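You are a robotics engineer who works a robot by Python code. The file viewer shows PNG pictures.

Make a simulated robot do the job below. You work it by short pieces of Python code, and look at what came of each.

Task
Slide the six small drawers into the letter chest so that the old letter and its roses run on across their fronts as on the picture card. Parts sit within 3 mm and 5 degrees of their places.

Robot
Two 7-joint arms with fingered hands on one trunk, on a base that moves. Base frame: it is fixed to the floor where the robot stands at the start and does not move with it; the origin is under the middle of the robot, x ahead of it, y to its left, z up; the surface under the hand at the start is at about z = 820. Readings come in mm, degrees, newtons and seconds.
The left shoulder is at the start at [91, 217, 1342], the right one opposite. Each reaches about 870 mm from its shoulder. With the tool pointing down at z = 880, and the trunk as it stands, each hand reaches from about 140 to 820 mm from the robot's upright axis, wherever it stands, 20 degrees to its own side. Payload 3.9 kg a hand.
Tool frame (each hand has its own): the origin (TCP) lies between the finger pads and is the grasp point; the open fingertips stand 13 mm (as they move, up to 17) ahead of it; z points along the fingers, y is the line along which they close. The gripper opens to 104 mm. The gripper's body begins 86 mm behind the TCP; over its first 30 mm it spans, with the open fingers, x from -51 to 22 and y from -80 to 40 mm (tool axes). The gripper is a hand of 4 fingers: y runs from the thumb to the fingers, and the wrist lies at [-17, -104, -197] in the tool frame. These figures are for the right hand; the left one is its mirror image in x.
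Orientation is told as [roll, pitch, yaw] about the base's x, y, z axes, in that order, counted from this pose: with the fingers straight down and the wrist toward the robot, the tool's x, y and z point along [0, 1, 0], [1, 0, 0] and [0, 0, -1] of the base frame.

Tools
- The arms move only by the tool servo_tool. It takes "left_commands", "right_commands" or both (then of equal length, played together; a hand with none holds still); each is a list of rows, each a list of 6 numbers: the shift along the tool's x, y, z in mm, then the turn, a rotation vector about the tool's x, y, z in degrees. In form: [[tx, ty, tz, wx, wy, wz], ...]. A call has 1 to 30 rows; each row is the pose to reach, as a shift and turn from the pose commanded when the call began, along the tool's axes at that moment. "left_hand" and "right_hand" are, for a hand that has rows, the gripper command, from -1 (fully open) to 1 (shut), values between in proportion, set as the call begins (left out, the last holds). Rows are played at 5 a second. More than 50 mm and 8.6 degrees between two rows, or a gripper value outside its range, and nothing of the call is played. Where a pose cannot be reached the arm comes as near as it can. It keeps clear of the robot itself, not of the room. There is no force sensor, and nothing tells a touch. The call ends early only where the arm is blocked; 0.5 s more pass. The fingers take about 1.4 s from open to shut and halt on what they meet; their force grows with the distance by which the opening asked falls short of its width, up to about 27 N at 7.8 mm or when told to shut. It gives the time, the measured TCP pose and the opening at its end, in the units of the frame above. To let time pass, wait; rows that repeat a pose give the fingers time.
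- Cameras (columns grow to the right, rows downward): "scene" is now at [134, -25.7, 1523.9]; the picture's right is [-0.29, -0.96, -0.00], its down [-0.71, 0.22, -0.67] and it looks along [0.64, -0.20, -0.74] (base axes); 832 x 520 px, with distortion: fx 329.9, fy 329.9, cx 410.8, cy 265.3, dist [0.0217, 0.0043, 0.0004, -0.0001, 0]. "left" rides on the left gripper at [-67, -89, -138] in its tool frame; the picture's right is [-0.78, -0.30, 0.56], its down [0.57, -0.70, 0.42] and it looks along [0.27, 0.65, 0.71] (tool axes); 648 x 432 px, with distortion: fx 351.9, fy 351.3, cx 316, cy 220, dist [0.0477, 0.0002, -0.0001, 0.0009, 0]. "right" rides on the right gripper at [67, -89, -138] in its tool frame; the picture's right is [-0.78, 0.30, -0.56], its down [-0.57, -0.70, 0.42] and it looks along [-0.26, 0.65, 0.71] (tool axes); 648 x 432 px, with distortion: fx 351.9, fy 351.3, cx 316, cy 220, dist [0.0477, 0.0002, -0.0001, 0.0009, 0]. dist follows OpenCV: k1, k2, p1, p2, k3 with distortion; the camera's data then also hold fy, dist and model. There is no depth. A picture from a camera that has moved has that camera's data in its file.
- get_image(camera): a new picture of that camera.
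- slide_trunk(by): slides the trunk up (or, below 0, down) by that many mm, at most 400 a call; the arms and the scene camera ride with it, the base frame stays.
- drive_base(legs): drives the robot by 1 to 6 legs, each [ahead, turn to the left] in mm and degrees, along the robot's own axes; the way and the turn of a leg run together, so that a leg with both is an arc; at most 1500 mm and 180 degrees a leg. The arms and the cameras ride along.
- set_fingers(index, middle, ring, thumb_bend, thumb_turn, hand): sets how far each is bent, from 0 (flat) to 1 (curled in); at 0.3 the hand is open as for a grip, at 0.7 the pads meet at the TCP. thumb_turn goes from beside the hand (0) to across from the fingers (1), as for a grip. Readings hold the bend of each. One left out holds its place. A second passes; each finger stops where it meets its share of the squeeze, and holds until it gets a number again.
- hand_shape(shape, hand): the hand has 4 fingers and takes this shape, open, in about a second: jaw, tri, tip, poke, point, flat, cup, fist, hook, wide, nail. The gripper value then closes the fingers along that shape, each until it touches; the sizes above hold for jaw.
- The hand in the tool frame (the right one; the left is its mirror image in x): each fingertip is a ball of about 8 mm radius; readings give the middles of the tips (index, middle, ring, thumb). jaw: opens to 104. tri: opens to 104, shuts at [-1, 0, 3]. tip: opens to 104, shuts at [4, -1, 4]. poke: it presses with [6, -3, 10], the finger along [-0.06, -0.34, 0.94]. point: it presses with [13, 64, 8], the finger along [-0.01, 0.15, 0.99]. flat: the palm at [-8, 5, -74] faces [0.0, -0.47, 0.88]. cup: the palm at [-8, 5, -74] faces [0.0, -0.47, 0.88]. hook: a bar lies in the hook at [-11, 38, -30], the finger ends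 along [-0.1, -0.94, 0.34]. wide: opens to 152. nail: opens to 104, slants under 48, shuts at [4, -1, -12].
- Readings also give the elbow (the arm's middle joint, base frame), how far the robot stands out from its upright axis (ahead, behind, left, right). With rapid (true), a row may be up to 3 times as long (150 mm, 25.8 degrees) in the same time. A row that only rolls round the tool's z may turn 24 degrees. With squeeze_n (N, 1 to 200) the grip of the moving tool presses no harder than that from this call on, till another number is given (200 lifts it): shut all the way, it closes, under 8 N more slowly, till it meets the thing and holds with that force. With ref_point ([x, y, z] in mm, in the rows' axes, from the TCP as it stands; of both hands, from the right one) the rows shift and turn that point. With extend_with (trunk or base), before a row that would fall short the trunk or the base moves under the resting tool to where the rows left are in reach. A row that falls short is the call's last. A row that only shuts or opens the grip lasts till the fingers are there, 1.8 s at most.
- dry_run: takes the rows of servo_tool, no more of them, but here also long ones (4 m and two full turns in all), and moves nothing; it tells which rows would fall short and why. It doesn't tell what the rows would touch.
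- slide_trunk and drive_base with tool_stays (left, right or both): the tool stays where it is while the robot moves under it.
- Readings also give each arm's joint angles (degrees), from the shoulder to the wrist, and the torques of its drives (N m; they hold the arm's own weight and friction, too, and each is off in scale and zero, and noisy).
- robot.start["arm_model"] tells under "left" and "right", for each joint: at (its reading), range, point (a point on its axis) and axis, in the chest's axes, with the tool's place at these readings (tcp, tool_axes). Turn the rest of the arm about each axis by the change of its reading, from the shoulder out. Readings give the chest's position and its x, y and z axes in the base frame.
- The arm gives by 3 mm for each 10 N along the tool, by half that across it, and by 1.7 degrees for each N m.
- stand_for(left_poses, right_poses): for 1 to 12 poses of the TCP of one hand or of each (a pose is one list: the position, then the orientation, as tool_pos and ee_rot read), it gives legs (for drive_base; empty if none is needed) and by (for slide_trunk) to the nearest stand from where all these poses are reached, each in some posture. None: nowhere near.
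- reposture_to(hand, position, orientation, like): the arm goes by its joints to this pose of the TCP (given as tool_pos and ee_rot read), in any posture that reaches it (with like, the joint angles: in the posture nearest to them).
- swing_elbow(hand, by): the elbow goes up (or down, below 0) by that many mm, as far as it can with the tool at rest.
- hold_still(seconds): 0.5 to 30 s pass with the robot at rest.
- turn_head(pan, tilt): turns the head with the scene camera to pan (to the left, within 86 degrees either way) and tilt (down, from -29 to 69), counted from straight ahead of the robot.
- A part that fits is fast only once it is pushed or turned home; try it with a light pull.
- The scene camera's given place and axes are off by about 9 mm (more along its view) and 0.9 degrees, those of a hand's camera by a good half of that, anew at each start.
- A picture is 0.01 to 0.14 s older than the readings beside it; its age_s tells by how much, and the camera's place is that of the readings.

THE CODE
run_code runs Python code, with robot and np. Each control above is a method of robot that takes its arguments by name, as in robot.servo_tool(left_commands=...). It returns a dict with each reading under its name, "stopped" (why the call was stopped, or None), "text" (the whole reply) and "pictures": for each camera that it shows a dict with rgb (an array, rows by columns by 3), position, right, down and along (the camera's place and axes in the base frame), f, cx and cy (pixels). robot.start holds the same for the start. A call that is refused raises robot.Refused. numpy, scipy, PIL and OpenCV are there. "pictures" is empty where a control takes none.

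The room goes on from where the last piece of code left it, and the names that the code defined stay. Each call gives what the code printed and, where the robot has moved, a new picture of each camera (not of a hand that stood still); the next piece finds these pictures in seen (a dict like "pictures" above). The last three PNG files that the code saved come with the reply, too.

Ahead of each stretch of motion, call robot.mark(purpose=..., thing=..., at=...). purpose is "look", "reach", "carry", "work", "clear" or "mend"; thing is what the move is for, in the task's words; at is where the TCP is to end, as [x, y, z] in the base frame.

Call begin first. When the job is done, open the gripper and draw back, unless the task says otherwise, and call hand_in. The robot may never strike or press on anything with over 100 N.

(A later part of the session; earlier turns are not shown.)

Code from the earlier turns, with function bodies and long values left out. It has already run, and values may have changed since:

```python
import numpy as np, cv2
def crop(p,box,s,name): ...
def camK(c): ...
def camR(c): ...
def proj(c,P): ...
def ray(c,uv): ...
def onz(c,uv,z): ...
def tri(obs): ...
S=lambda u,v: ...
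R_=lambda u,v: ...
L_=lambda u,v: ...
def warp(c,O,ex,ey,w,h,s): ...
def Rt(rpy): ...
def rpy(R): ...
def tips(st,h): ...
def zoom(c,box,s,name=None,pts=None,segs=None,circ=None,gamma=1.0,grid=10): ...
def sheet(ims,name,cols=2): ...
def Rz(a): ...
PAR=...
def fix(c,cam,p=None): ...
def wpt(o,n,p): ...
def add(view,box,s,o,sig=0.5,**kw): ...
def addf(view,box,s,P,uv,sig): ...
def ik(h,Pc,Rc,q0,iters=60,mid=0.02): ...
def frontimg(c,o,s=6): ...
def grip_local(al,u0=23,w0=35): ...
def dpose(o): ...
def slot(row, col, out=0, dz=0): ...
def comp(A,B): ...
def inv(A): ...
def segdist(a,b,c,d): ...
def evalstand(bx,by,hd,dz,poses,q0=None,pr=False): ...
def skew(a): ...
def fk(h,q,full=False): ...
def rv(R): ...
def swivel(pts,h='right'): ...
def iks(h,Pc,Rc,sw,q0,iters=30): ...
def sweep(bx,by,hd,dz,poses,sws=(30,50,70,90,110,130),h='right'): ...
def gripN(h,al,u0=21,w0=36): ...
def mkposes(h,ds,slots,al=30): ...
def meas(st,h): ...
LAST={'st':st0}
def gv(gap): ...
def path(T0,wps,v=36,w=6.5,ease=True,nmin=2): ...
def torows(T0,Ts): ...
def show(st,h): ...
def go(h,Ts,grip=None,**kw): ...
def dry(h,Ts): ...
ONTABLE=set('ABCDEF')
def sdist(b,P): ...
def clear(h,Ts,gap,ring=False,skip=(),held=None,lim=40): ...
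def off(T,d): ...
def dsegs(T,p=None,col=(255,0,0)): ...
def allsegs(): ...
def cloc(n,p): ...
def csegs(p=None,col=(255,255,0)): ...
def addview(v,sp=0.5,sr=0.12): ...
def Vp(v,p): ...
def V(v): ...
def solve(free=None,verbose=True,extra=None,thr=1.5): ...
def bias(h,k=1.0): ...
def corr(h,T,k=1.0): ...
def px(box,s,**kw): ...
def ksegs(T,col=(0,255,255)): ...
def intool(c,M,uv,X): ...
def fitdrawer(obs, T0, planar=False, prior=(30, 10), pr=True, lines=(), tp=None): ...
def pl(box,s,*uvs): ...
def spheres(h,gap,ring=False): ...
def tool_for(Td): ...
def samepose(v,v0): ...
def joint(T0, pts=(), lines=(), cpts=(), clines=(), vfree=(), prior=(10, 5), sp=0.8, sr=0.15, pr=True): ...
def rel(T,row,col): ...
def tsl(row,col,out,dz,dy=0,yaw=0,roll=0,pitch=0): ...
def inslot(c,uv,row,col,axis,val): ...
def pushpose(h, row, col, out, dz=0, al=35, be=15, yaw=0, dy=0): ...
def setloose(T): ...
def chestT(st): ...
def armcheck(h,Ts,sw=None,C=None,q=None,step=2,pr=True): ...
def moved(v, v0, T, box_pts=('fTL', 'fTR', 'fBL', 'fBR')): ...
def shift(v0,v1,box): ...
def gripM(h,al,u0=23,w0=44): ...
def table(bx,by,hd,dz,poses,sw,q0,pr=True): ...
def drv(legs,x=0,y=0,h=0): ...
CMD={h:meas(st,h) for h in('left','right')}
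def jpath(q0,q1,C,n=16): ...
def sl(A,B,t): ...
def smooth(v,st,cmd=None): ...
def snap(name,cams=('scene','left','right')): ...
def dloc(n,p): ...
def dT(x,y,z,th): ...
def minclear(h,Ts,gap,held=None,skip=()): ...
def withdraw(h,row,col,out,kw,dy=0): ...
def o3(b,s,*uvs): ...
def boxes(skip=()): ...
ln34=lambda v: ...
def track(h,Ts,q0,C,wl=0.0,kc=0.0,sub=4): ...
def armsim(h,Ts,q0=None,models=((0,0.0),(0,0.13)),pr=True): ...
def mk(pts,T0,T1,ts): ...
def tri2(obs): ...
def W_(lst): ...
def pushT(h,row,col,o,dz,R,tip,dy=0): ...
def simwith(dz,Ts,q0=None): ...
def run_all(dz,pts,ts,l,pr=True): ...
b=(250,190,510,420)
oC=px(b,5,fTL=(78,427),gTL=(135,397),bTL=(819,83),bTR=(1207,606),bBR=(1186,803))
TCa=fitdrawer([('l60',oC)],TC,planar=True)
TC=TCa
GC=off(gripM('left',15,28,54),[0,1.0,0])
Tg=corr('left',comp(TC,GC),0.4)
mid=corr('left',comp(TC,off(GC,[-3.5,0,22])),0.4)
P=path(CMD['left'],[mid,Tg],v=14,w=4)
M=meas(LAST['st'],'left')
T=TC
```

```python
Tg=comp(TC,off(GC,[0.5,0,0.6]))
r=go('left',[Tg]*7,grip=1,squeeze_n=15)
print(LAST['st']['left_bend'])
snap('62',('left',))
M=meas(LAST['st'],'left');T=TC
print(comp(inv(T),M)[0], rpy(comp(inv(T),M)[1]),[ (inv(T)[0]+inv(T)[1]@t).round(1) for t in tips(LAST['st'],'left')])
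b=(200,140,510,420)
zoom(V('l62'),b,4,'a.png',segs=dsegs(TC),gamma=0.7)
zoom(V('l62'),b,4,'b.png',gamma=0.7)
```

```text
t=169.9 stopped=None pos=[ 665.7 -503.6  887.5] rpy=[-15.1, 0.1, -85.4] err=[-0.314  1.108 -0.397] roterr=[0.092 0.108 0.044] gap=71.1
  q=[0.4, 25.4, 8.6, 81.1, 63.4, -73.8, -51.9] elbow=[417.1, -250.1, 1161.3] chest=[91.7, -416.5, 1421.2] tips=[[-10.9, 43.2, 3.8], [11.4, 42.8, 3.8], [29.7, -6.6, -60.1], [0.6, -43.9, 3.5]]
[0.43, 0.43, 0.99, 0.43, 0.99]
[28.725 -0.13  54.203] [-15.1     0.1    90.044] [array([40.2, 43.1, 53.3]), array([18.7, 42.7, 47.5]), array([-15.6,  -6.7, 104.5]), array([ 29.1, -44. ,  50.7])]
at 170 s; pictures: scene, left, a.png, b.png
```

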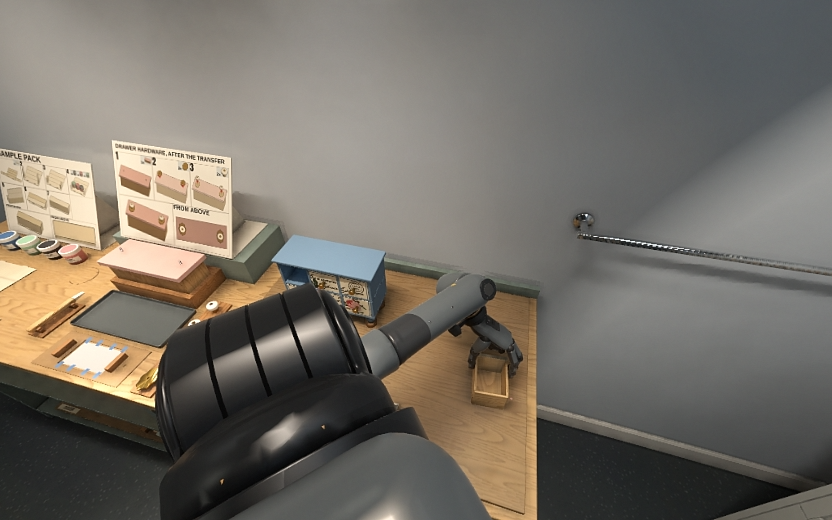

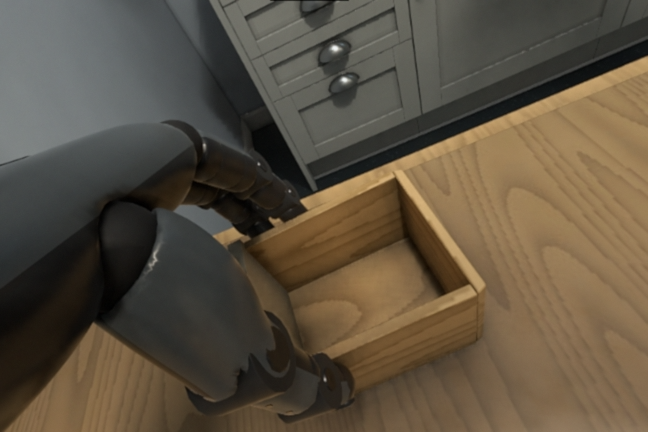

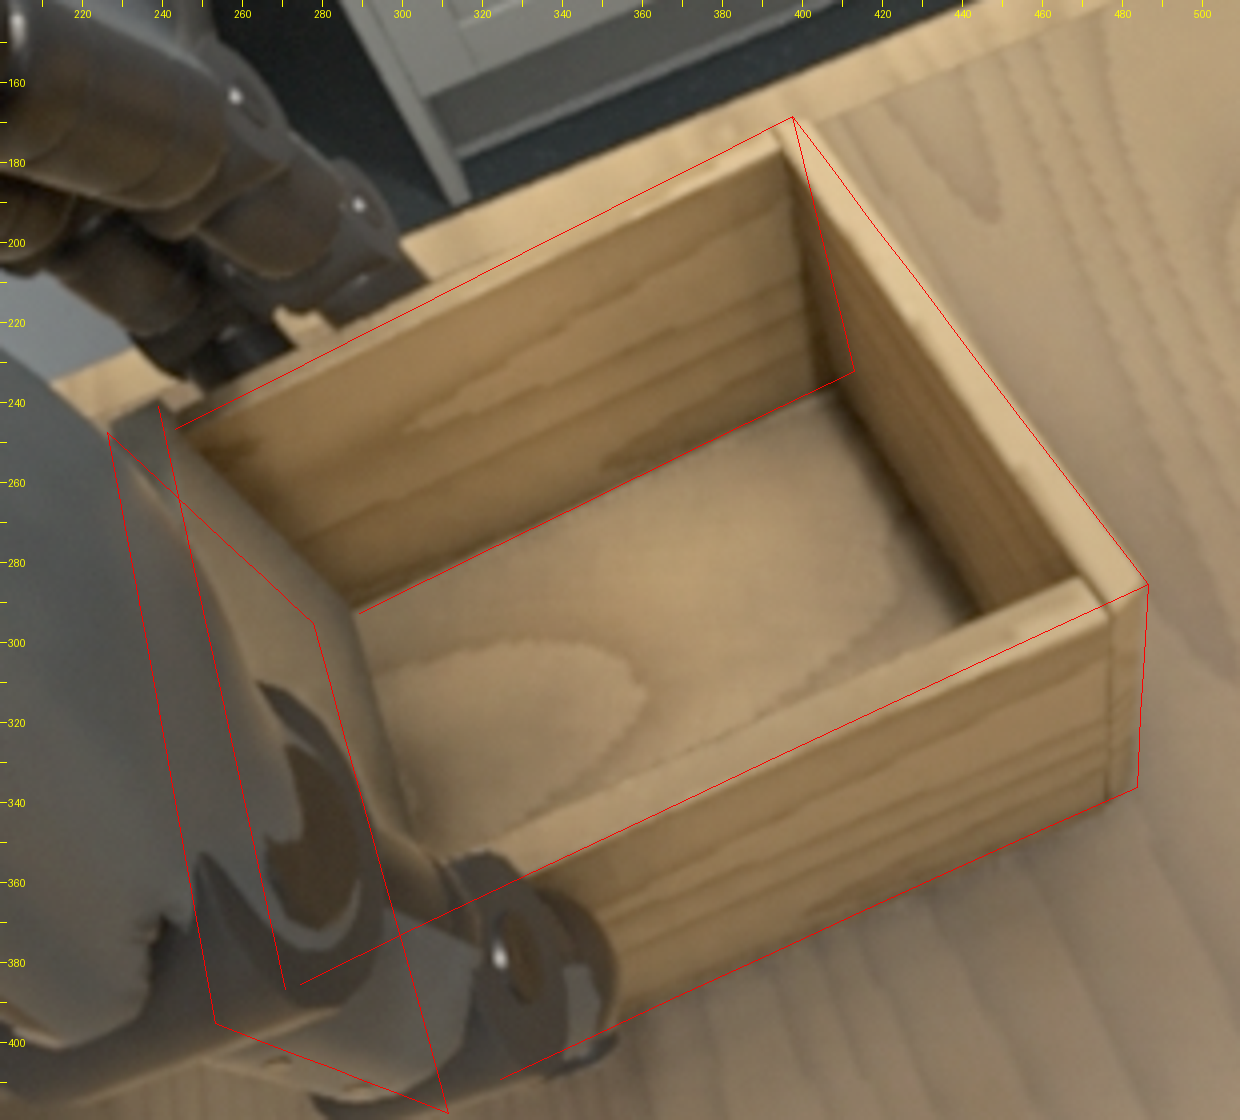

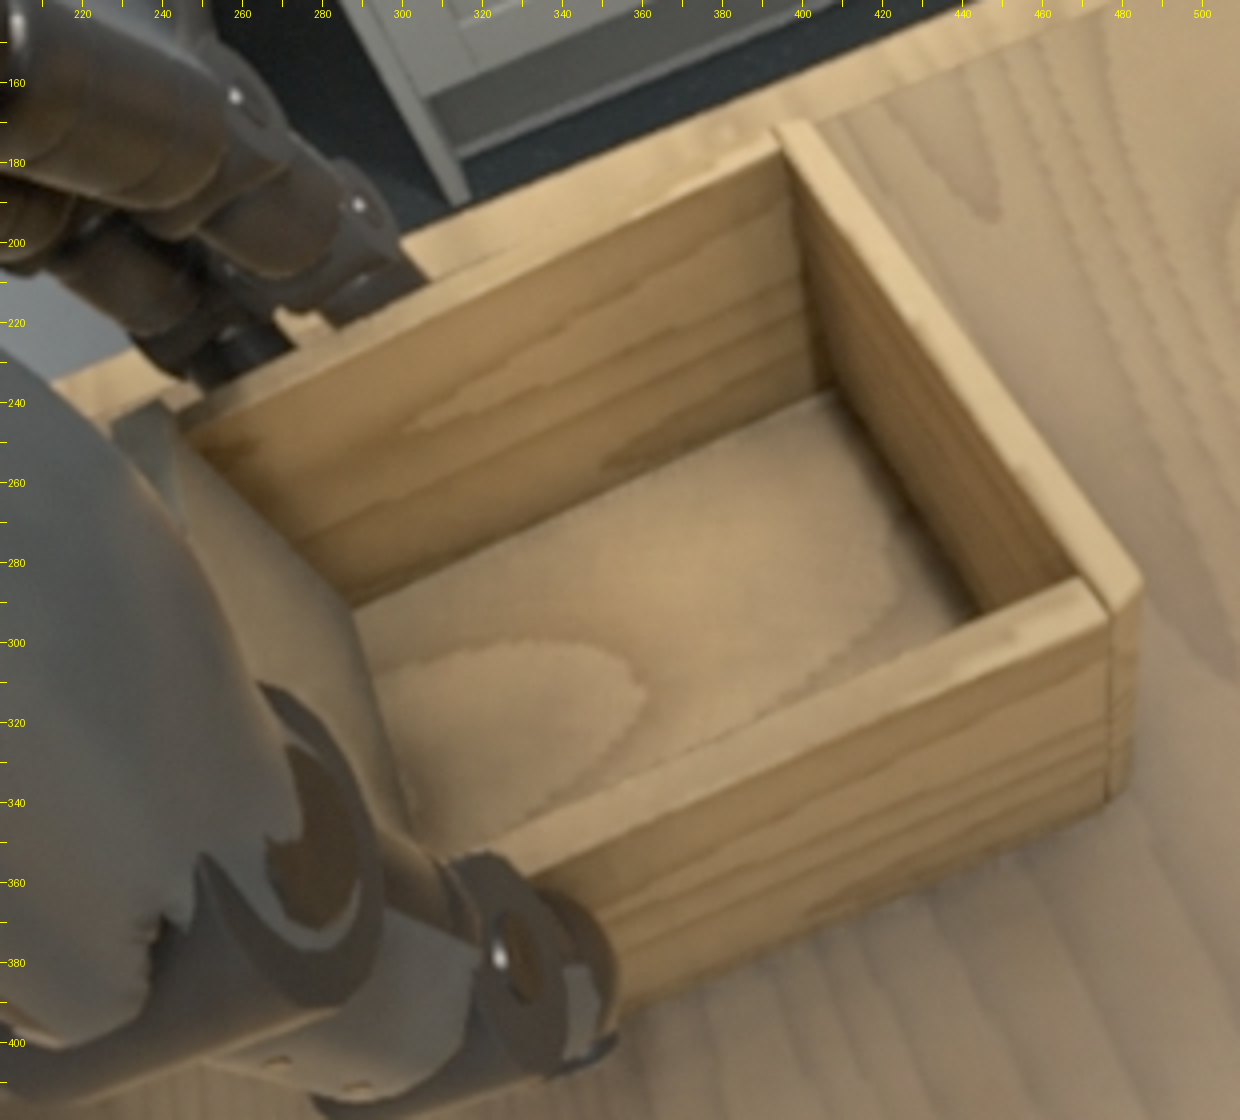

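```python
HELD=comp(inv(M),TC); ONTABLE.discard('C')
preS=tsl(1,0,111,2.8)
c0=CMD['left']
l6=[(712,-490,935,189),(768,-420,1040,208),(798,-290,1082,245),(755,-130,1086,290),(660,0,1086,330),(608,35,1032,354)]
Q=path(c0,[(c0[0]+np.array([0,0,28.]),c0[1])]+W_(l6)+[preS],v=40,w=8)
print(len(Q))
for T in Q:
    m=minclear('left',[T],73,HELD); D=comp(T,HELD)
    print(D[0].round(0),round(np.degrees(np.arctan2(D[1][1,0],D[1][0,0]))),{k:round(float(x)) for k,x in m.items() if x<50})
armsim('left',Q); d=dry('left',Q) if len(Q)<=30 else None
```

```text
29
[ 695. -503.  851.] -175 {'table': 18}
[ 697. -501.  884.] -174 {}
[ 707. -494.  920.] -172 {}
[ 720. -482.  955.] -168 {}
[ 735. -466.  987.] -163 {}
[ 752. -446. 1016.] -158 {}
[ 768. -419. 1040.] -152 {}
[ 779. -394. 1054.] -144 {}
[ 788. -368. 1065.] -136 {}
[ 795. -340. 1074.] -129 {}
[ 799. -311. 1080.] -121 {}
[ 797. -284. 1082.] -113 {}
[ 792. -256. 1083.] -106 {}
[ 786. -228. 1084.] -98 {}
[ 779. -201. 1085.] -90 {'chest': 48, 'top': 46}
[ 770. -173. 1086.] -82 {'chest': 45, 'top': 45}
[ 761. -146. 1086.] -75 {'chest': 46, 'top': 46}
[ 751. -120. 1086.] -67 {'chest': 46, 'top': 46}
[ 736.  -92. 1086.] -59 {'chest': 46, 'top': 46}
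[ 717.  -64. 1086.] -52 {'chest': 46, 'top': 46}
[ 696.  -38. 1086.] -44 {'chest': 46, 'top': 46}
[ 675.  -15. 1086.] -36 {'chest': 46, 'top': 46}
[ 657.    3. 1086.] -29 {'chest': 45, 'top': 45}
[ 635.   19. 1075.] -21 {'chest': 35, 'top': 35}
[ 616.   32. 1054.] -13 {'chest': 31, 'top': 26}
[ 608.   35. 1029.] -6 {'chest': 39, 'top': 33, 'Fknob': 48}
[620.  35. 993.] -3 {'chest': 29, 'top': 27, 'Fknob': 36}
[631.  35. 970.] -2 {'chest': 18, 'top': 12, 'Eknob': 44, 'Fknob': 39}
[636.  35. 962.] -2 {'chest': 13, 'top': 11, 'Eknob': 36, 'Fknob': 43}
sw [32, 32, 32, 31, 30, 29, 28, 26, 25, 24, 23, 22, 20, 17, 15] 
 clear [66, 84, 97, 106, 109, 112, 116, 122, 127, 132, 141, 145, 142, 111, 93] 66 margin 24 [-14.   5.  65. 101. -16. -74.  76.]
sw [36, 43, 50, 54, 55, 53, 50, 45, 39, 34, 30, 24, 18, 10, 6] 
 clear [71, 102, 133, 159, 171, 173, 169, 164, 159, 156, 156, 151, 138, 104, 86] 71 margin 23 [ -6.   3.  73. 100. -21. -72.  69.]
every row is in reach
left fingertips at the last pose, as now bent (base frame): [[678.0, 77.0, 1015.0], [656.0, 77.0, 1009.0], [620.0, 29.0, 1066.0], [663.0, -10.0, 1013.0]]
at 170 s; pictures: scene
```

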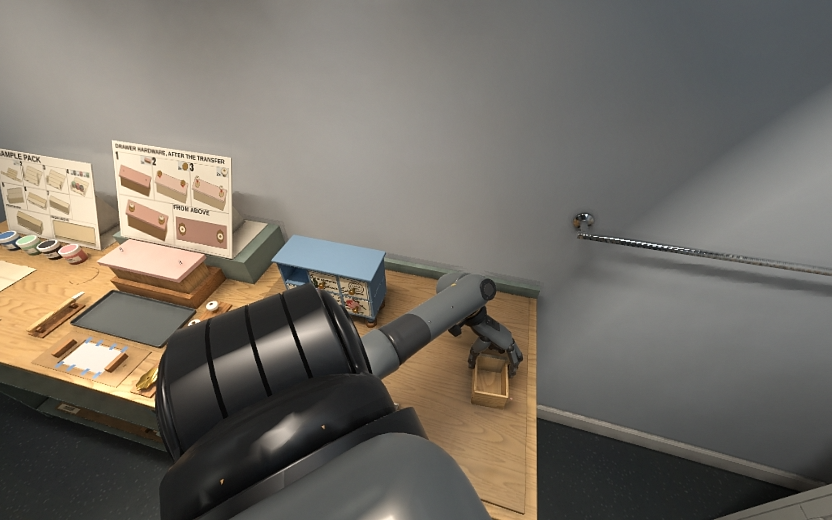

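```python
robot.mark(purpose='carry',thing='last drawer to the upper left opening',at=[float(x) for x in preS[0]])
r=go('left',Q)
snap('63',('left','scene'))
print(shift('l62','l63',(310,200,400,290)))
Tn=comp(meas(LAST['st'],'left'),HELD); rel(Tn,1,0)
zoom(V('l63'),(0,0,648,432),2,'a.png',gamma=0.6,segs=csegs()+dsegs(Tn))
zoom(V('s63'),(240,210,400,350),6,'b.png',segs=csegs()+dsegs(Tn))
```

```text
t=176.1 stopped=None pos=[ 663.9   35.9 1015.4] rpy=[-15.2, 0.1, 88.1] err=[-0.897  2.43  -0.868] roterr=[-0.003 -0.1   -0.112] gap=70.7
  q=[-13.2, 5.0, 65.8, 100.5, -16.1, -73.8, 75.2] elbow=[301.2, -236.4, 1140.8] chest=[91.3, -416.4, 1421.3] tips=[[-10.9, 43.2, 3.8], [11.4, 42.8, 3.8], [29.2, -4.1, -64.0], [0.4, -44.1, 2.5]]
[14.096 -7.39 ]
front [-111.879    2.456    1.882] rear [-14.051   2.264   2.052] rpy [ 0.    -0.1   -0.112]
at 176 s; pictures: scene, left, a.png, b.png
```

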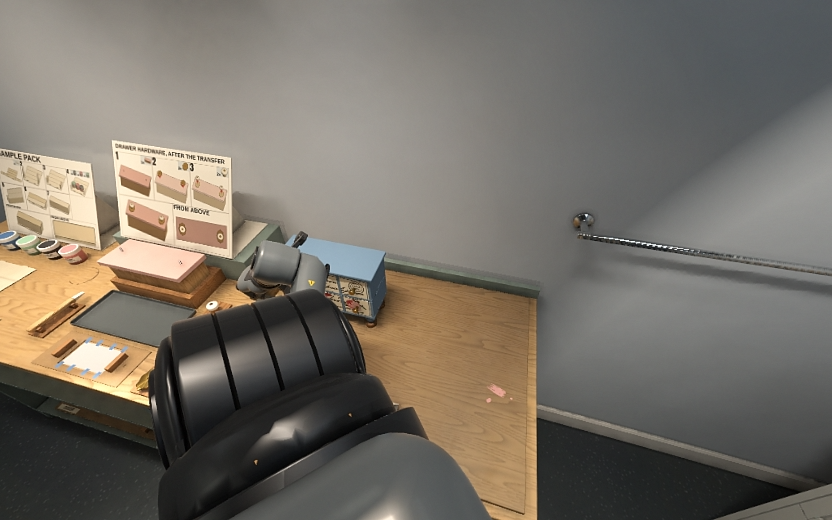

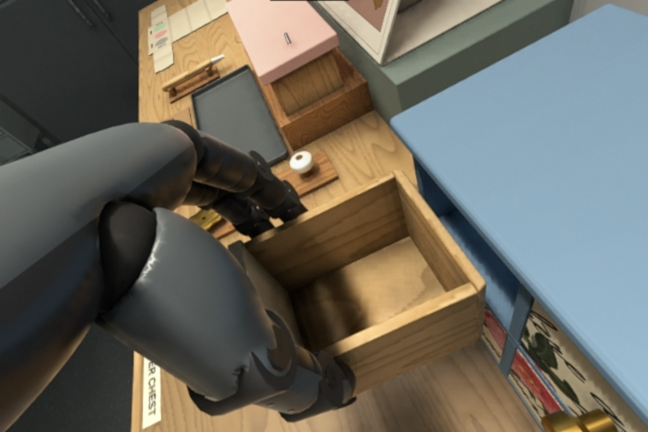

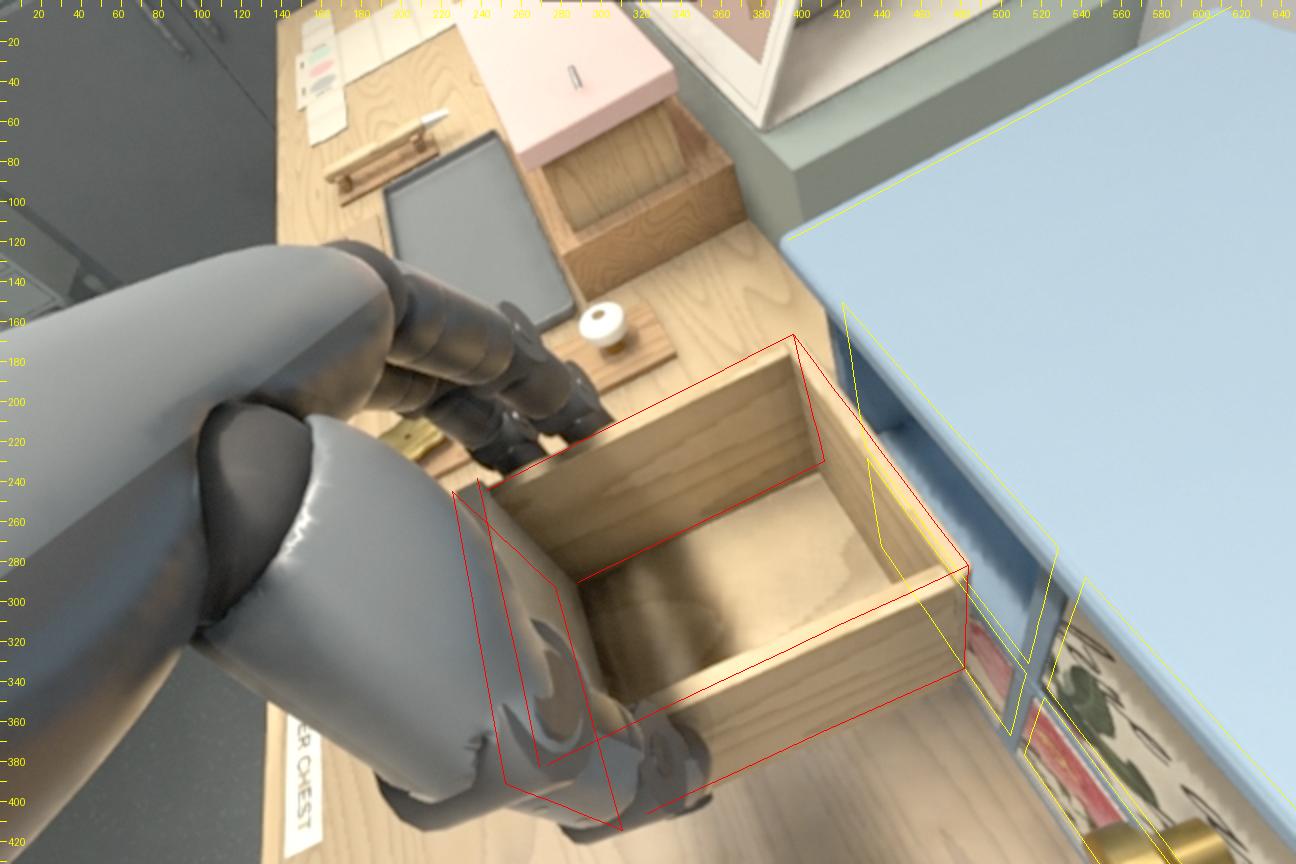

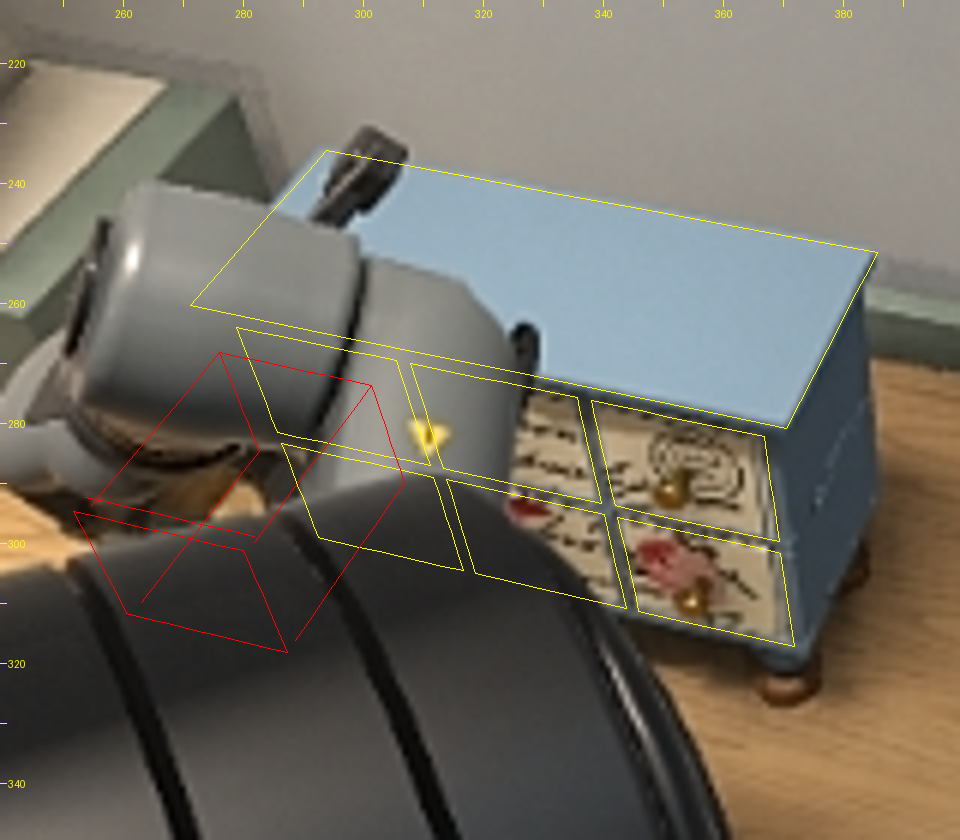

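```python
b=(370,100,580,400)
zoom(V('l63'),b,4,'a.png',gamma=0.7)
zoom(V('l63'),b,4,'b.png',gamma=0.7,segs=csegs()+dsegs(Tn))
zoom(V('s63'),(470,370,530,415),10,'c.png')
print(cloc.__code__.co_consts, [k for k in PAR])
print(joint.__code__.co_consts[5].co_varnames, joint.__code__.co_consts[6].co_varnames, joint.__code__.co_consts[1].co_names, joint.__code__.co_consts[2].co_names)
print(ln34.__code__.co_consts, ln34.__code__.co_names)
```

```text
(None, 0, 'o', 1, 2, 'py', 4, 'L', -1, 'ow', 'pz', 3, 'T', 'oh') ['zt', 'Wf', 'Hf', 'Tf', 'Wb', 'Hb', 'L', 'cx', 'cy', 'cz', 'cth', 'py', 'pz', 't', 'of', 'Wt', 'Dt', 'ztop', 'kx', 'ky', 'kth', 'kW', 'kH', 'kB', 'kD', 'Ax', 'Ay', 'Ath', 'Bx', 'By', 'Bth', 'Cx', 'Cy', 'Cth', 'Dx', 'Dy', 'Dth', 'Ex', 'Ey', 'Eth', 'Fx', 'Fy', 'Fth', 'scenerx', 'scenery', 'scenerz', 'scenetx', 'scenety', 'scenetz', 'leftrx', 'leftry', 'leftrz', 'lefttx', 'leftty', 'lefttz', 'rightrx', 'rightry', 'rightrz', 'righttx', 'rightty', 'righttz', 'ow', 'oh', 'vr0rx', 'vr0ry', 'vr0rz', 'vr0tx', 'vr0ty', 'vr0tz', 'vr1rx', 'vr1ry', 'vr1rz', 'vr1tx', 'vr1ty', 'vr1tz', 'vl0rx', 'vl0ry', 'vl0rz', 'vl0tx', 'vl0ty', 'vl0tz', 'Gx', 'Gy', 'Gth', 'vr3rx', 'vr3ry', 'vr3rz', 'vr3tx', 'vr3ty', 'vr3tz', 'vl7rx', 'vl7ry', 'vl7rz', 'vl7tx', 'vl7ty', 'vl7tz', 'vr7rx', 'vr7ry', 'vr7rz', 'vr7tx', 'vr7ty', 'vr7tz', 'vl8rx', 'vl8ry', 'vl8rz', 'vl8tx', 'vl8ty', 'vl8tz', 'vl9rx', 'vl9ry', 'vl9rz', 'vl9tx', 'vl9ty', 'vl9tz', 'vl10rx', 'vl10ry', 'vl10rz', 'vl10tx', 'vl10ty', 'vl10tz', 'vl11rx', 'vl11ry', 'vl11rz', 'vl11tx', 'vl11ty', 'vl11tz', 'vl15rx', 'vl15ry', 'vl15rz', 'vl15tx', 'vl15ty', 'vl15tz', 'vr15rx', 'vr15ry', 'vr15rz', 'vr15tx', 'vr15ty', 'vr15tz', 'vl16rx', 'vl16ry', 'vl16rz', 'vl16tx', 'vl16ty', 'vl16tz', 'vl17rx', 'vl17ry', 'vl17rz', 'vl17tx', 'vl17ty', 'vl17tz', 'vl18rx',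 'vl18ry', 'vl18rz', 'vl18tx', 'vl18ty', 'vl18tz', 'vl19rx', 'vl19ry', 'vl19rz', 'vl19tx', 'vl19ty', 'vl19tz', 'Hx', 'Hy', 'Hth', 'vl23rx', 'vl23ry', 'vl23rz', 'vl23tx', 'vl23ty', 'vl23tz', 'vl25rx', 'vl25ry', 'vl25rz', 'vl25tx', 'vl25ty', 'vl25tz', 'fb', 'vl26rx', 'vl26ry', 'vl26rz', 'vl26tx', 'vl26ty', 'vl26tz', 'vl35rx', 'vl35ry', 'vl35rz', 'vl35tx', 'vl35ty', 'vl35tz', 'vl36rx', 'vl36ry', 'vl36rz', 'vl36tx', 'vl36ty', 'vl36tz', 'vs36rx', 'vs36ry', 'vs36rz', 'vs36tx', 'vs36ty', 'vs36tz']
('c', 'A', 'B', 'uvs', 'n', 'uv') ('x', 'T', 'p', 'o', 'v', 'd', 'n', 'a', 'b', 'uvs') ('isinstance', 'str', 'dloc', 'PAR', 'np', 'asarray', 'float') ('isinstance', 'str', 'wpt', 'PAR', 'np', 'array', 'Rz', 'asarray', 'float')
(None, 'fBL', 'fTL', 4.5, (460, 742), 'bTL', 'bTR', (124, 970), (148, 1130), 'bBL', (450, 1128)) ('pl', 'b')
at 176 s; pictures: a.png, b.png, c.png
```

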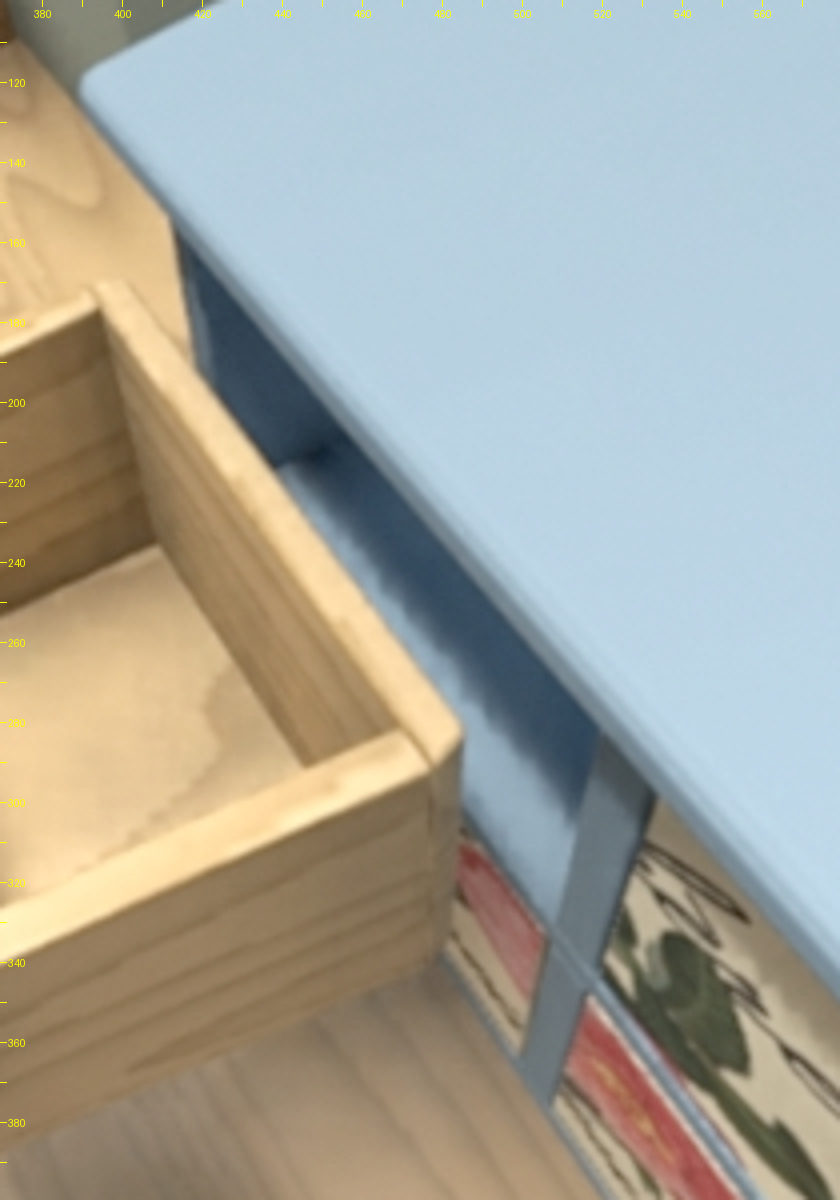

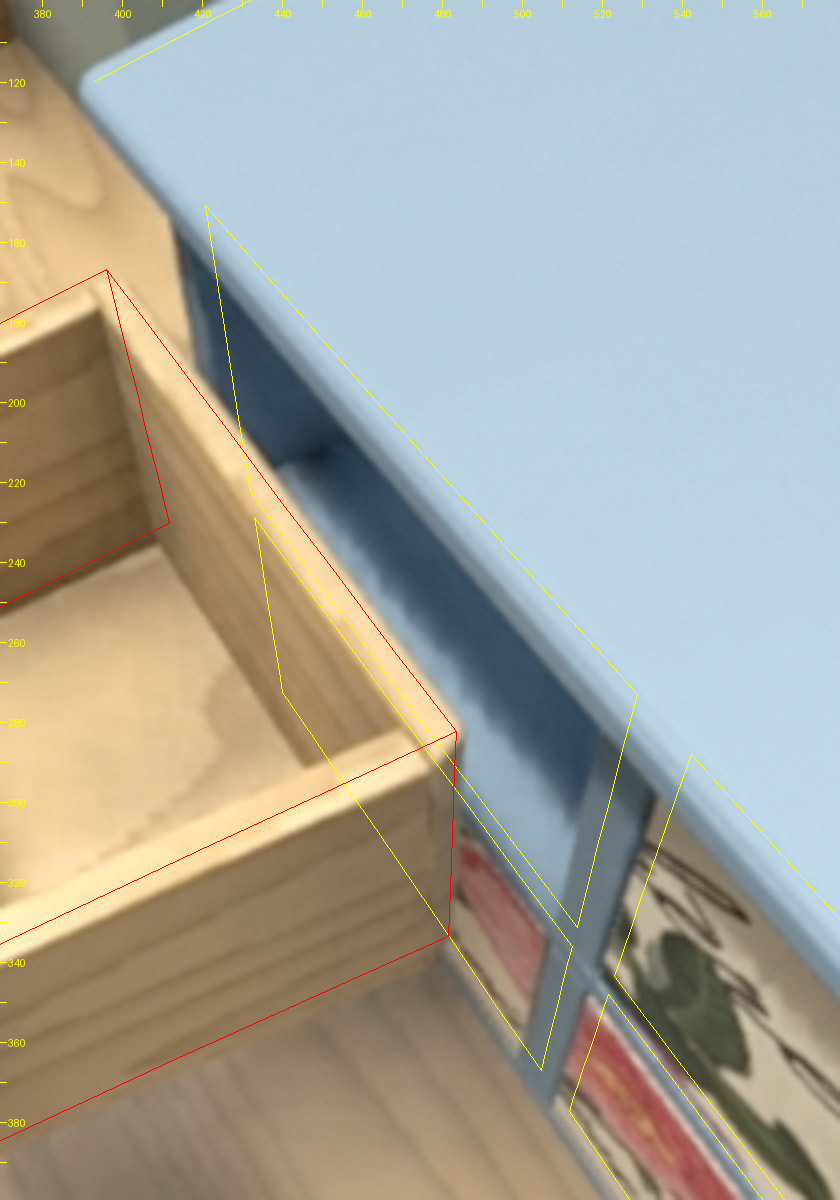

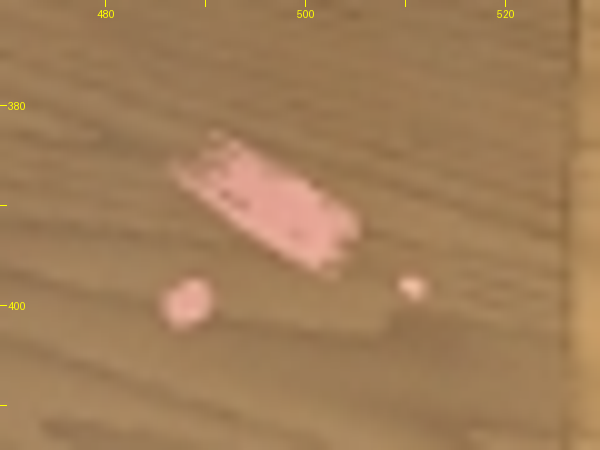

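```python
bA=(470,270,560,390); bB=(380,105,470,230)
zoom(V('l63'),bA,10,'a.png',gamma=0.65)
zoom(V('l63'),bB,10,'b.png',gamma=0.5)
bC=(215,225,315,305)
zoom(V('l63'),bC,10,'c.png',gamma=0.5)
print({k:round(float(PAR[k]),2) for k in ('t','of','ow','oh','py','pz','Wt','Dt','ztop','cz')})
```

```text
{'t': 6.65, 'of': 6.01, 'ow': 77.38, 'oh': 66.16, 'py': 83.92, 'pz': 73.76, 'Wt': 272.39, 'Dt': 104.97, 'ztop': 154.8, 'cz': 885.51}
at 176 s; pictures: a.png, b.png, c.png
```

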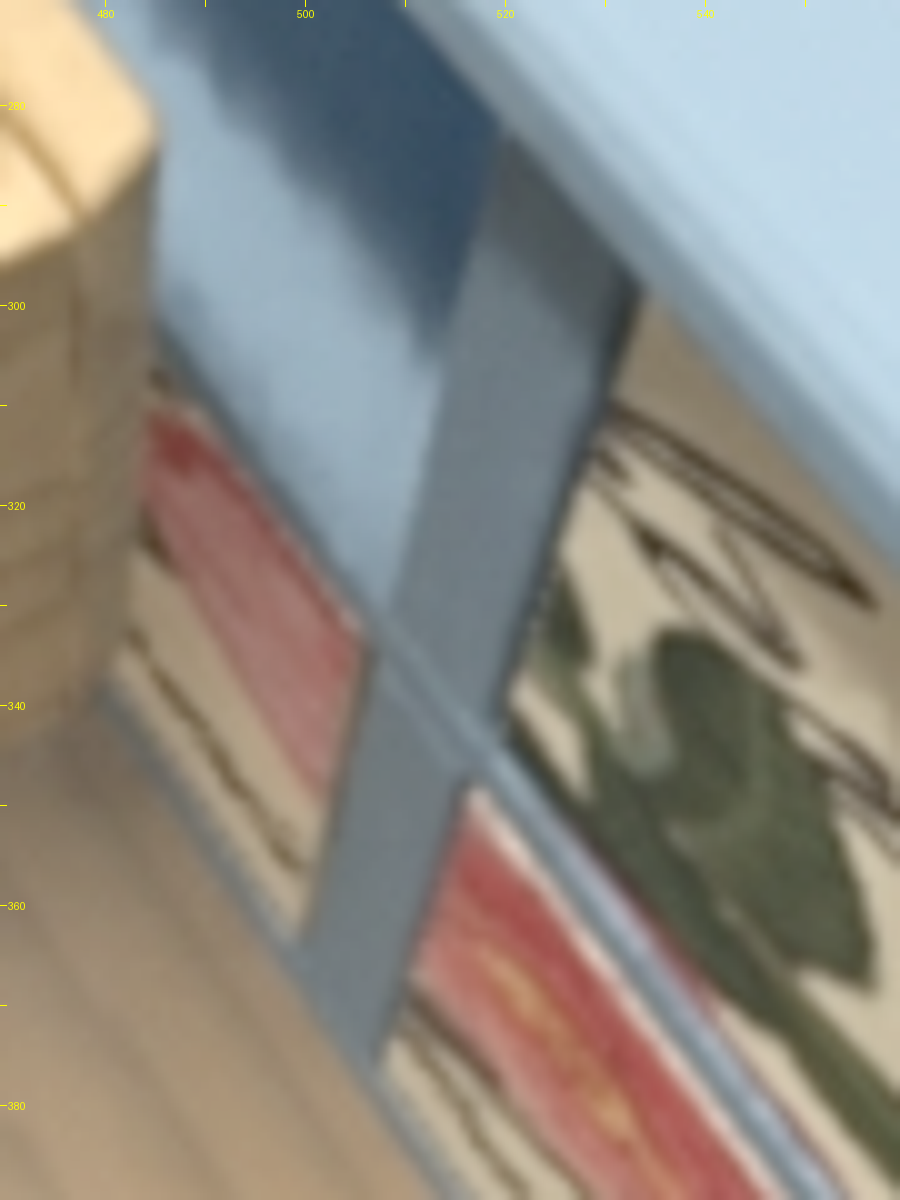

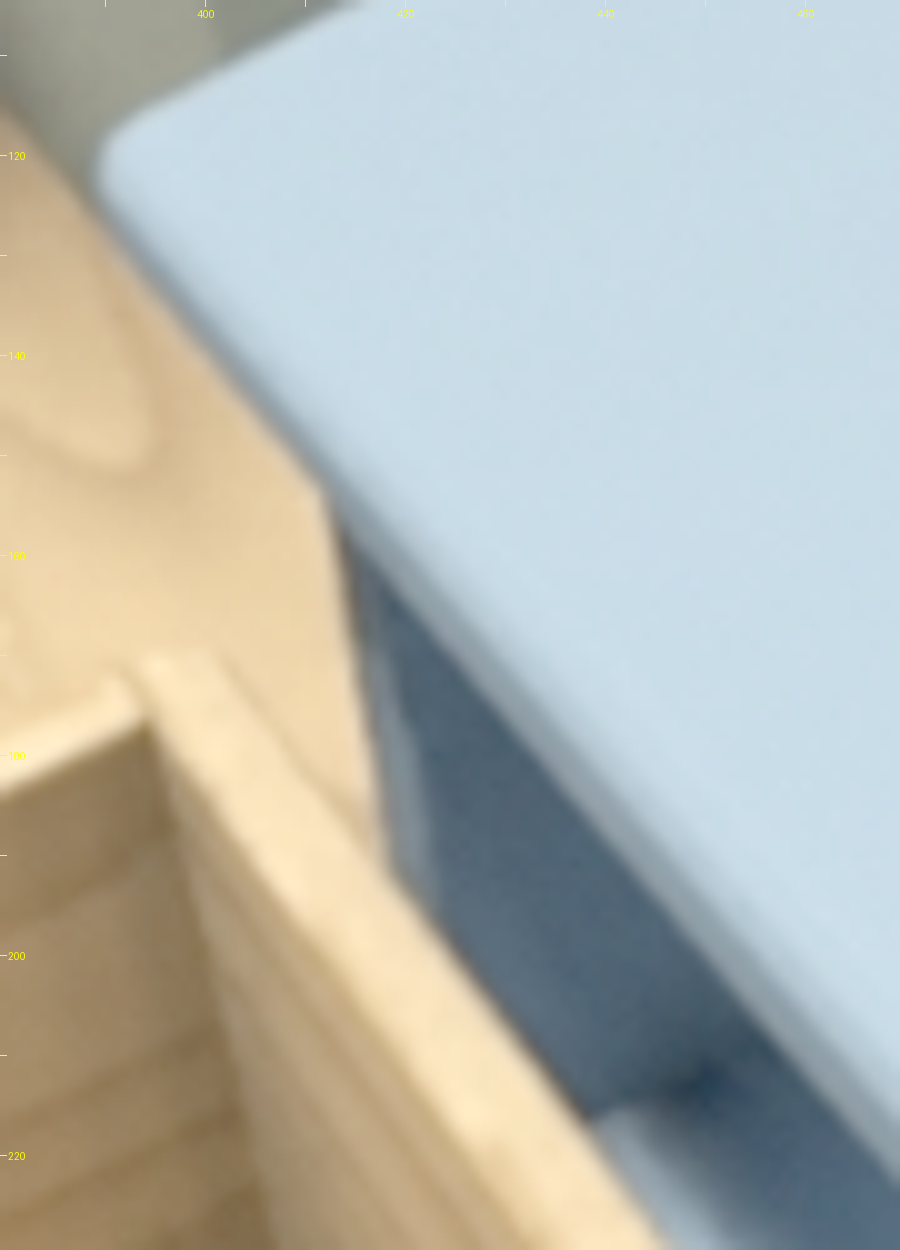

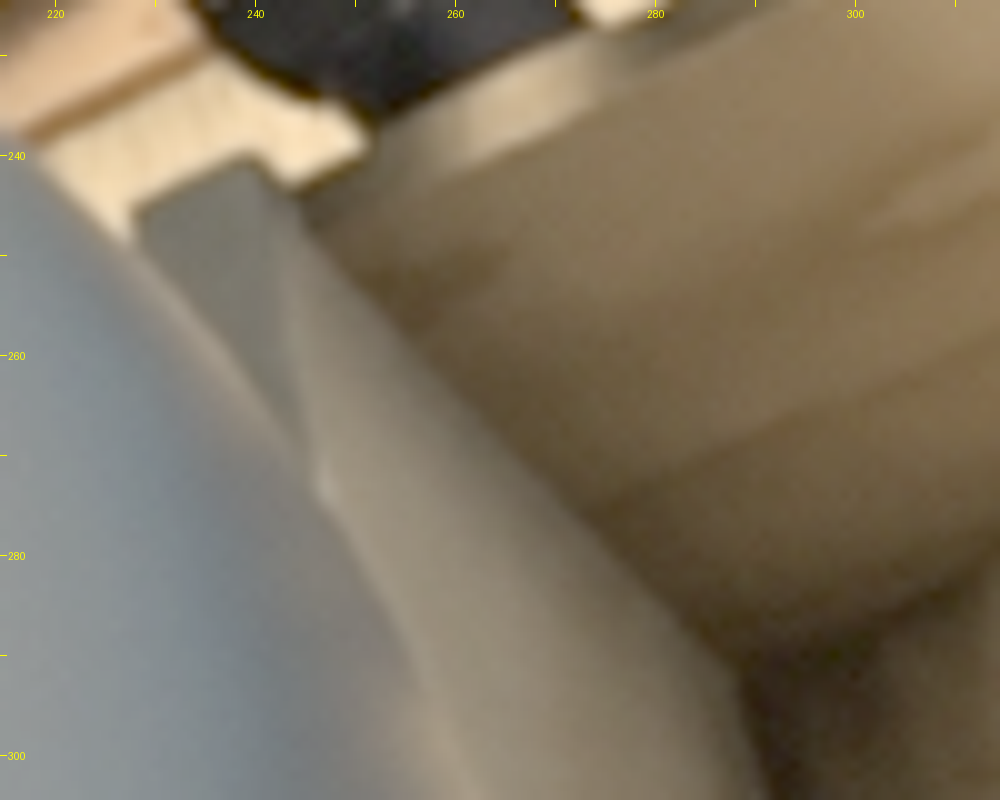

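```python
pts=[('l63',{**px(bC,10,fTL=(132,211),gTL=(249,150)),**px(bA,10,bTR=(165,135),bBR=(108,695)),**px(bB,10,bTL=(195,640))})]
lines=[('l63','bTL','bTR',pl(bB,10,(380,850),(560,1085))),
       ('l63',[7.6,PAR['Wb']/2,PAR['Hb']],'bTL',pl(bC,10,(400,117),(540,50))+pl(bB,10,(20,718))),
       ('l63',[7.6,-PAR['Wb']/2,PAR['Hb']],'bTR',pl((370,100,580,400),4,(20,952),(400,778))),
       ('l63',[7.6,-PAR['Wb']/2,0],'bBR',pl((370,100,580,400),4,(20,1142),(400,975)))]
hw=PAR['ow']/2; yl=PAR['py']+hw; zf=PAR['pz']
cpts=[('l63',px(bA,10,o10BR=(381,622),o11BL=(497,738),o01TL=(468,775),o00BR=(305,958),o01BL=(377,1070)))]
clines=[('l63','o10BR','o10TR',pl(bA,10,(411,500),(450,350),(500,165))),
        ('l63','o11BL','o11TL',pl(bA,10,(540,580),(620,290))),
        ('l63','o10BL','o10TL',pl(bB,10,(405,720),(432,870))),
        ('l63',[0,yl+6.65,0],[0,yl+6.65,140],pl(bB,10,(332,520),(380,830))),
        ('l63','o10BL','o10BR',pl(bA,10,(190,365),(300,510))),
        ('l63',[0,yl,zf],[50,yl,zf],pl(bB,10,(600,1118),(690,1078)))]
for sp,sr in ((0.8,0.15),(2,0.3),(3,0.6)):
    try:
        out=joint(Tn,pts=pts,lines=lines,cpts=cpts,clines=clines,vfree=('l63',),sp=sp,sr=sr,prior=(5,1.5))
    except Exception as e:
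        import traceback; traceback.print_exc(); break
    T63=out if isinstance(out[0],np.ndarray) and out[0].shape==(3,) else out[0]
    rel(T63,1,0)
```

```text
sd [0.411 0.516 0.87  0.309 0.526 0.36 ] views [-0.087  0.272 -0.001  1.405 -0.291 -0.132] 
  res [-1.7 -1.7 -0.4 -1.8  1.8  1.9  1.8 -1.6  0.3 -0.  -1.7 -1.8 -1.8 -1.7 -0.7  1.4  0.8  0.1  0.3  0.8 -0.8 -1.7 -0.2 -0.2  0.5  0.2  1.2 -0.2 -0.  -0.3 -0.1
  0.3  0.6 -0.3 -0.3 -0.1  0.5 -0.2  0.9  0.7 -0.4 -0.1]
front [-110.459    0.256    3.26 ] rear [-12.657  -0.452   1.099] rpy [-0.479  1.266 -0.415]
sd [0.42  0.541 1.033 0.327 0.537 0.376] views [-0.213  0.259  0.034  1.555 -0.769  0.073] 
  res [-1.7 -1.7 -0.4 -1.8  1.8  1.9  1.8 -1.6  0.3 -0.  -1.7 -1.8 -1.8 -1.7 -0.7  1.4  0.8  0.1  0.3  0.7 -0.7 -1.7 -0.  -0.2  0.6  0.1  1.  -0.2 -0.2 -0.3 -0.1
  0.3  0.6 -0.4 -0.2 -0.   0.6 -0.1  0.8  0.7 -0.3  0. ]
front [-110.399    0.282    3.224] rear [-12.599  -0.396   0.954] rpy [-0.585  1.329 -0.397]
sd [0.422 0.557 1.085 0.339 0.547 0.389] views [-0.297  0.26   0.065  1.578 -1.122  0.133] 
  res [-1.7 -1.6 -0.4 -1.8  1.8  1.9  1.8 -1.6  0.3 -0.1 -1.7 -1.8 -1.8 -1.7 -0.7  1.4  0.8  0.1  0.3  0.7 -0.6 -1.7  0.  -0.2  0.6  0.1  0.8 -0.3 -0.3 -0.3 -0.1
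  0.2  0.5 -0.5 -0.2 -0.   0.6 -0.1  0.8  0.6 -0.3  0. ]
front [-110.382    0.297    3.296] rear [-12.584  -0.381   0.958] rpy [-0.659  1.369 -0.397]
at 176 s; pictures: none, as the robot has not moved
```

```python
ins=[tsl(1,0,o,dz,dy=0.2) for o,dz in((107,3.1),(101,3.1),(94,3.1),(86,2.9),(77,2.5),(68,2.1),(61,1.7),(56.5,1.3),(54.5,1.1))]
clear('left',ins[-1:],73)
robot.mark(purpose='carry',thing='last drawer into the upper left opening',at=[float(x) for x in ins[-1][0]])
r=go('left',ins)
snap('64',('left','scene'))
Tn=comp(meas(LAST['st'],'left'),HELD); rel(Tn,1,0)
zoom(V('l64'),(0,0,648,432),2,'a.png',gamma=0.6,segs=csegs()+dsegs(Tn))
zoom(V('s64'),(240,210,400,350),6,'b.png',segs=csegs()+dsegs(Tn))
```

```text
clearance {'chest': (6.1, 'idx', 0), 'top': (4.3, 'idx', 0), 'Fknob': (24.1, 'th', 0)}
t=178.2 stopped=None pos=[ 720.8   32.2 1014.3] rpy=[-15.3, 0.1, 88.1] err=[-0.474  0.335 -0.268] roterr=[-0.006 -0.2   -0.112] gap=70.4
  q=[-8.2, 13.3, 64.0, 89.9, -18.0, -73.6, 77.9] elbow=[344.6, -225.8, 1146.8] chest=[91.7, -416.3, 1421.3] tips=[[-10.9, 43.2, 3.8], [11.4, 42.8, 3.8], [29.2, -4.1, -64.0], [0.4, -44.1, 2.5]]
front [-54.795   0.576   0.732] rear [43.032  0.384  1.073] rpy [ 0.    -0.2   -0.112]
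at 178 s; pictures: scene, left, a.png, b.png
```

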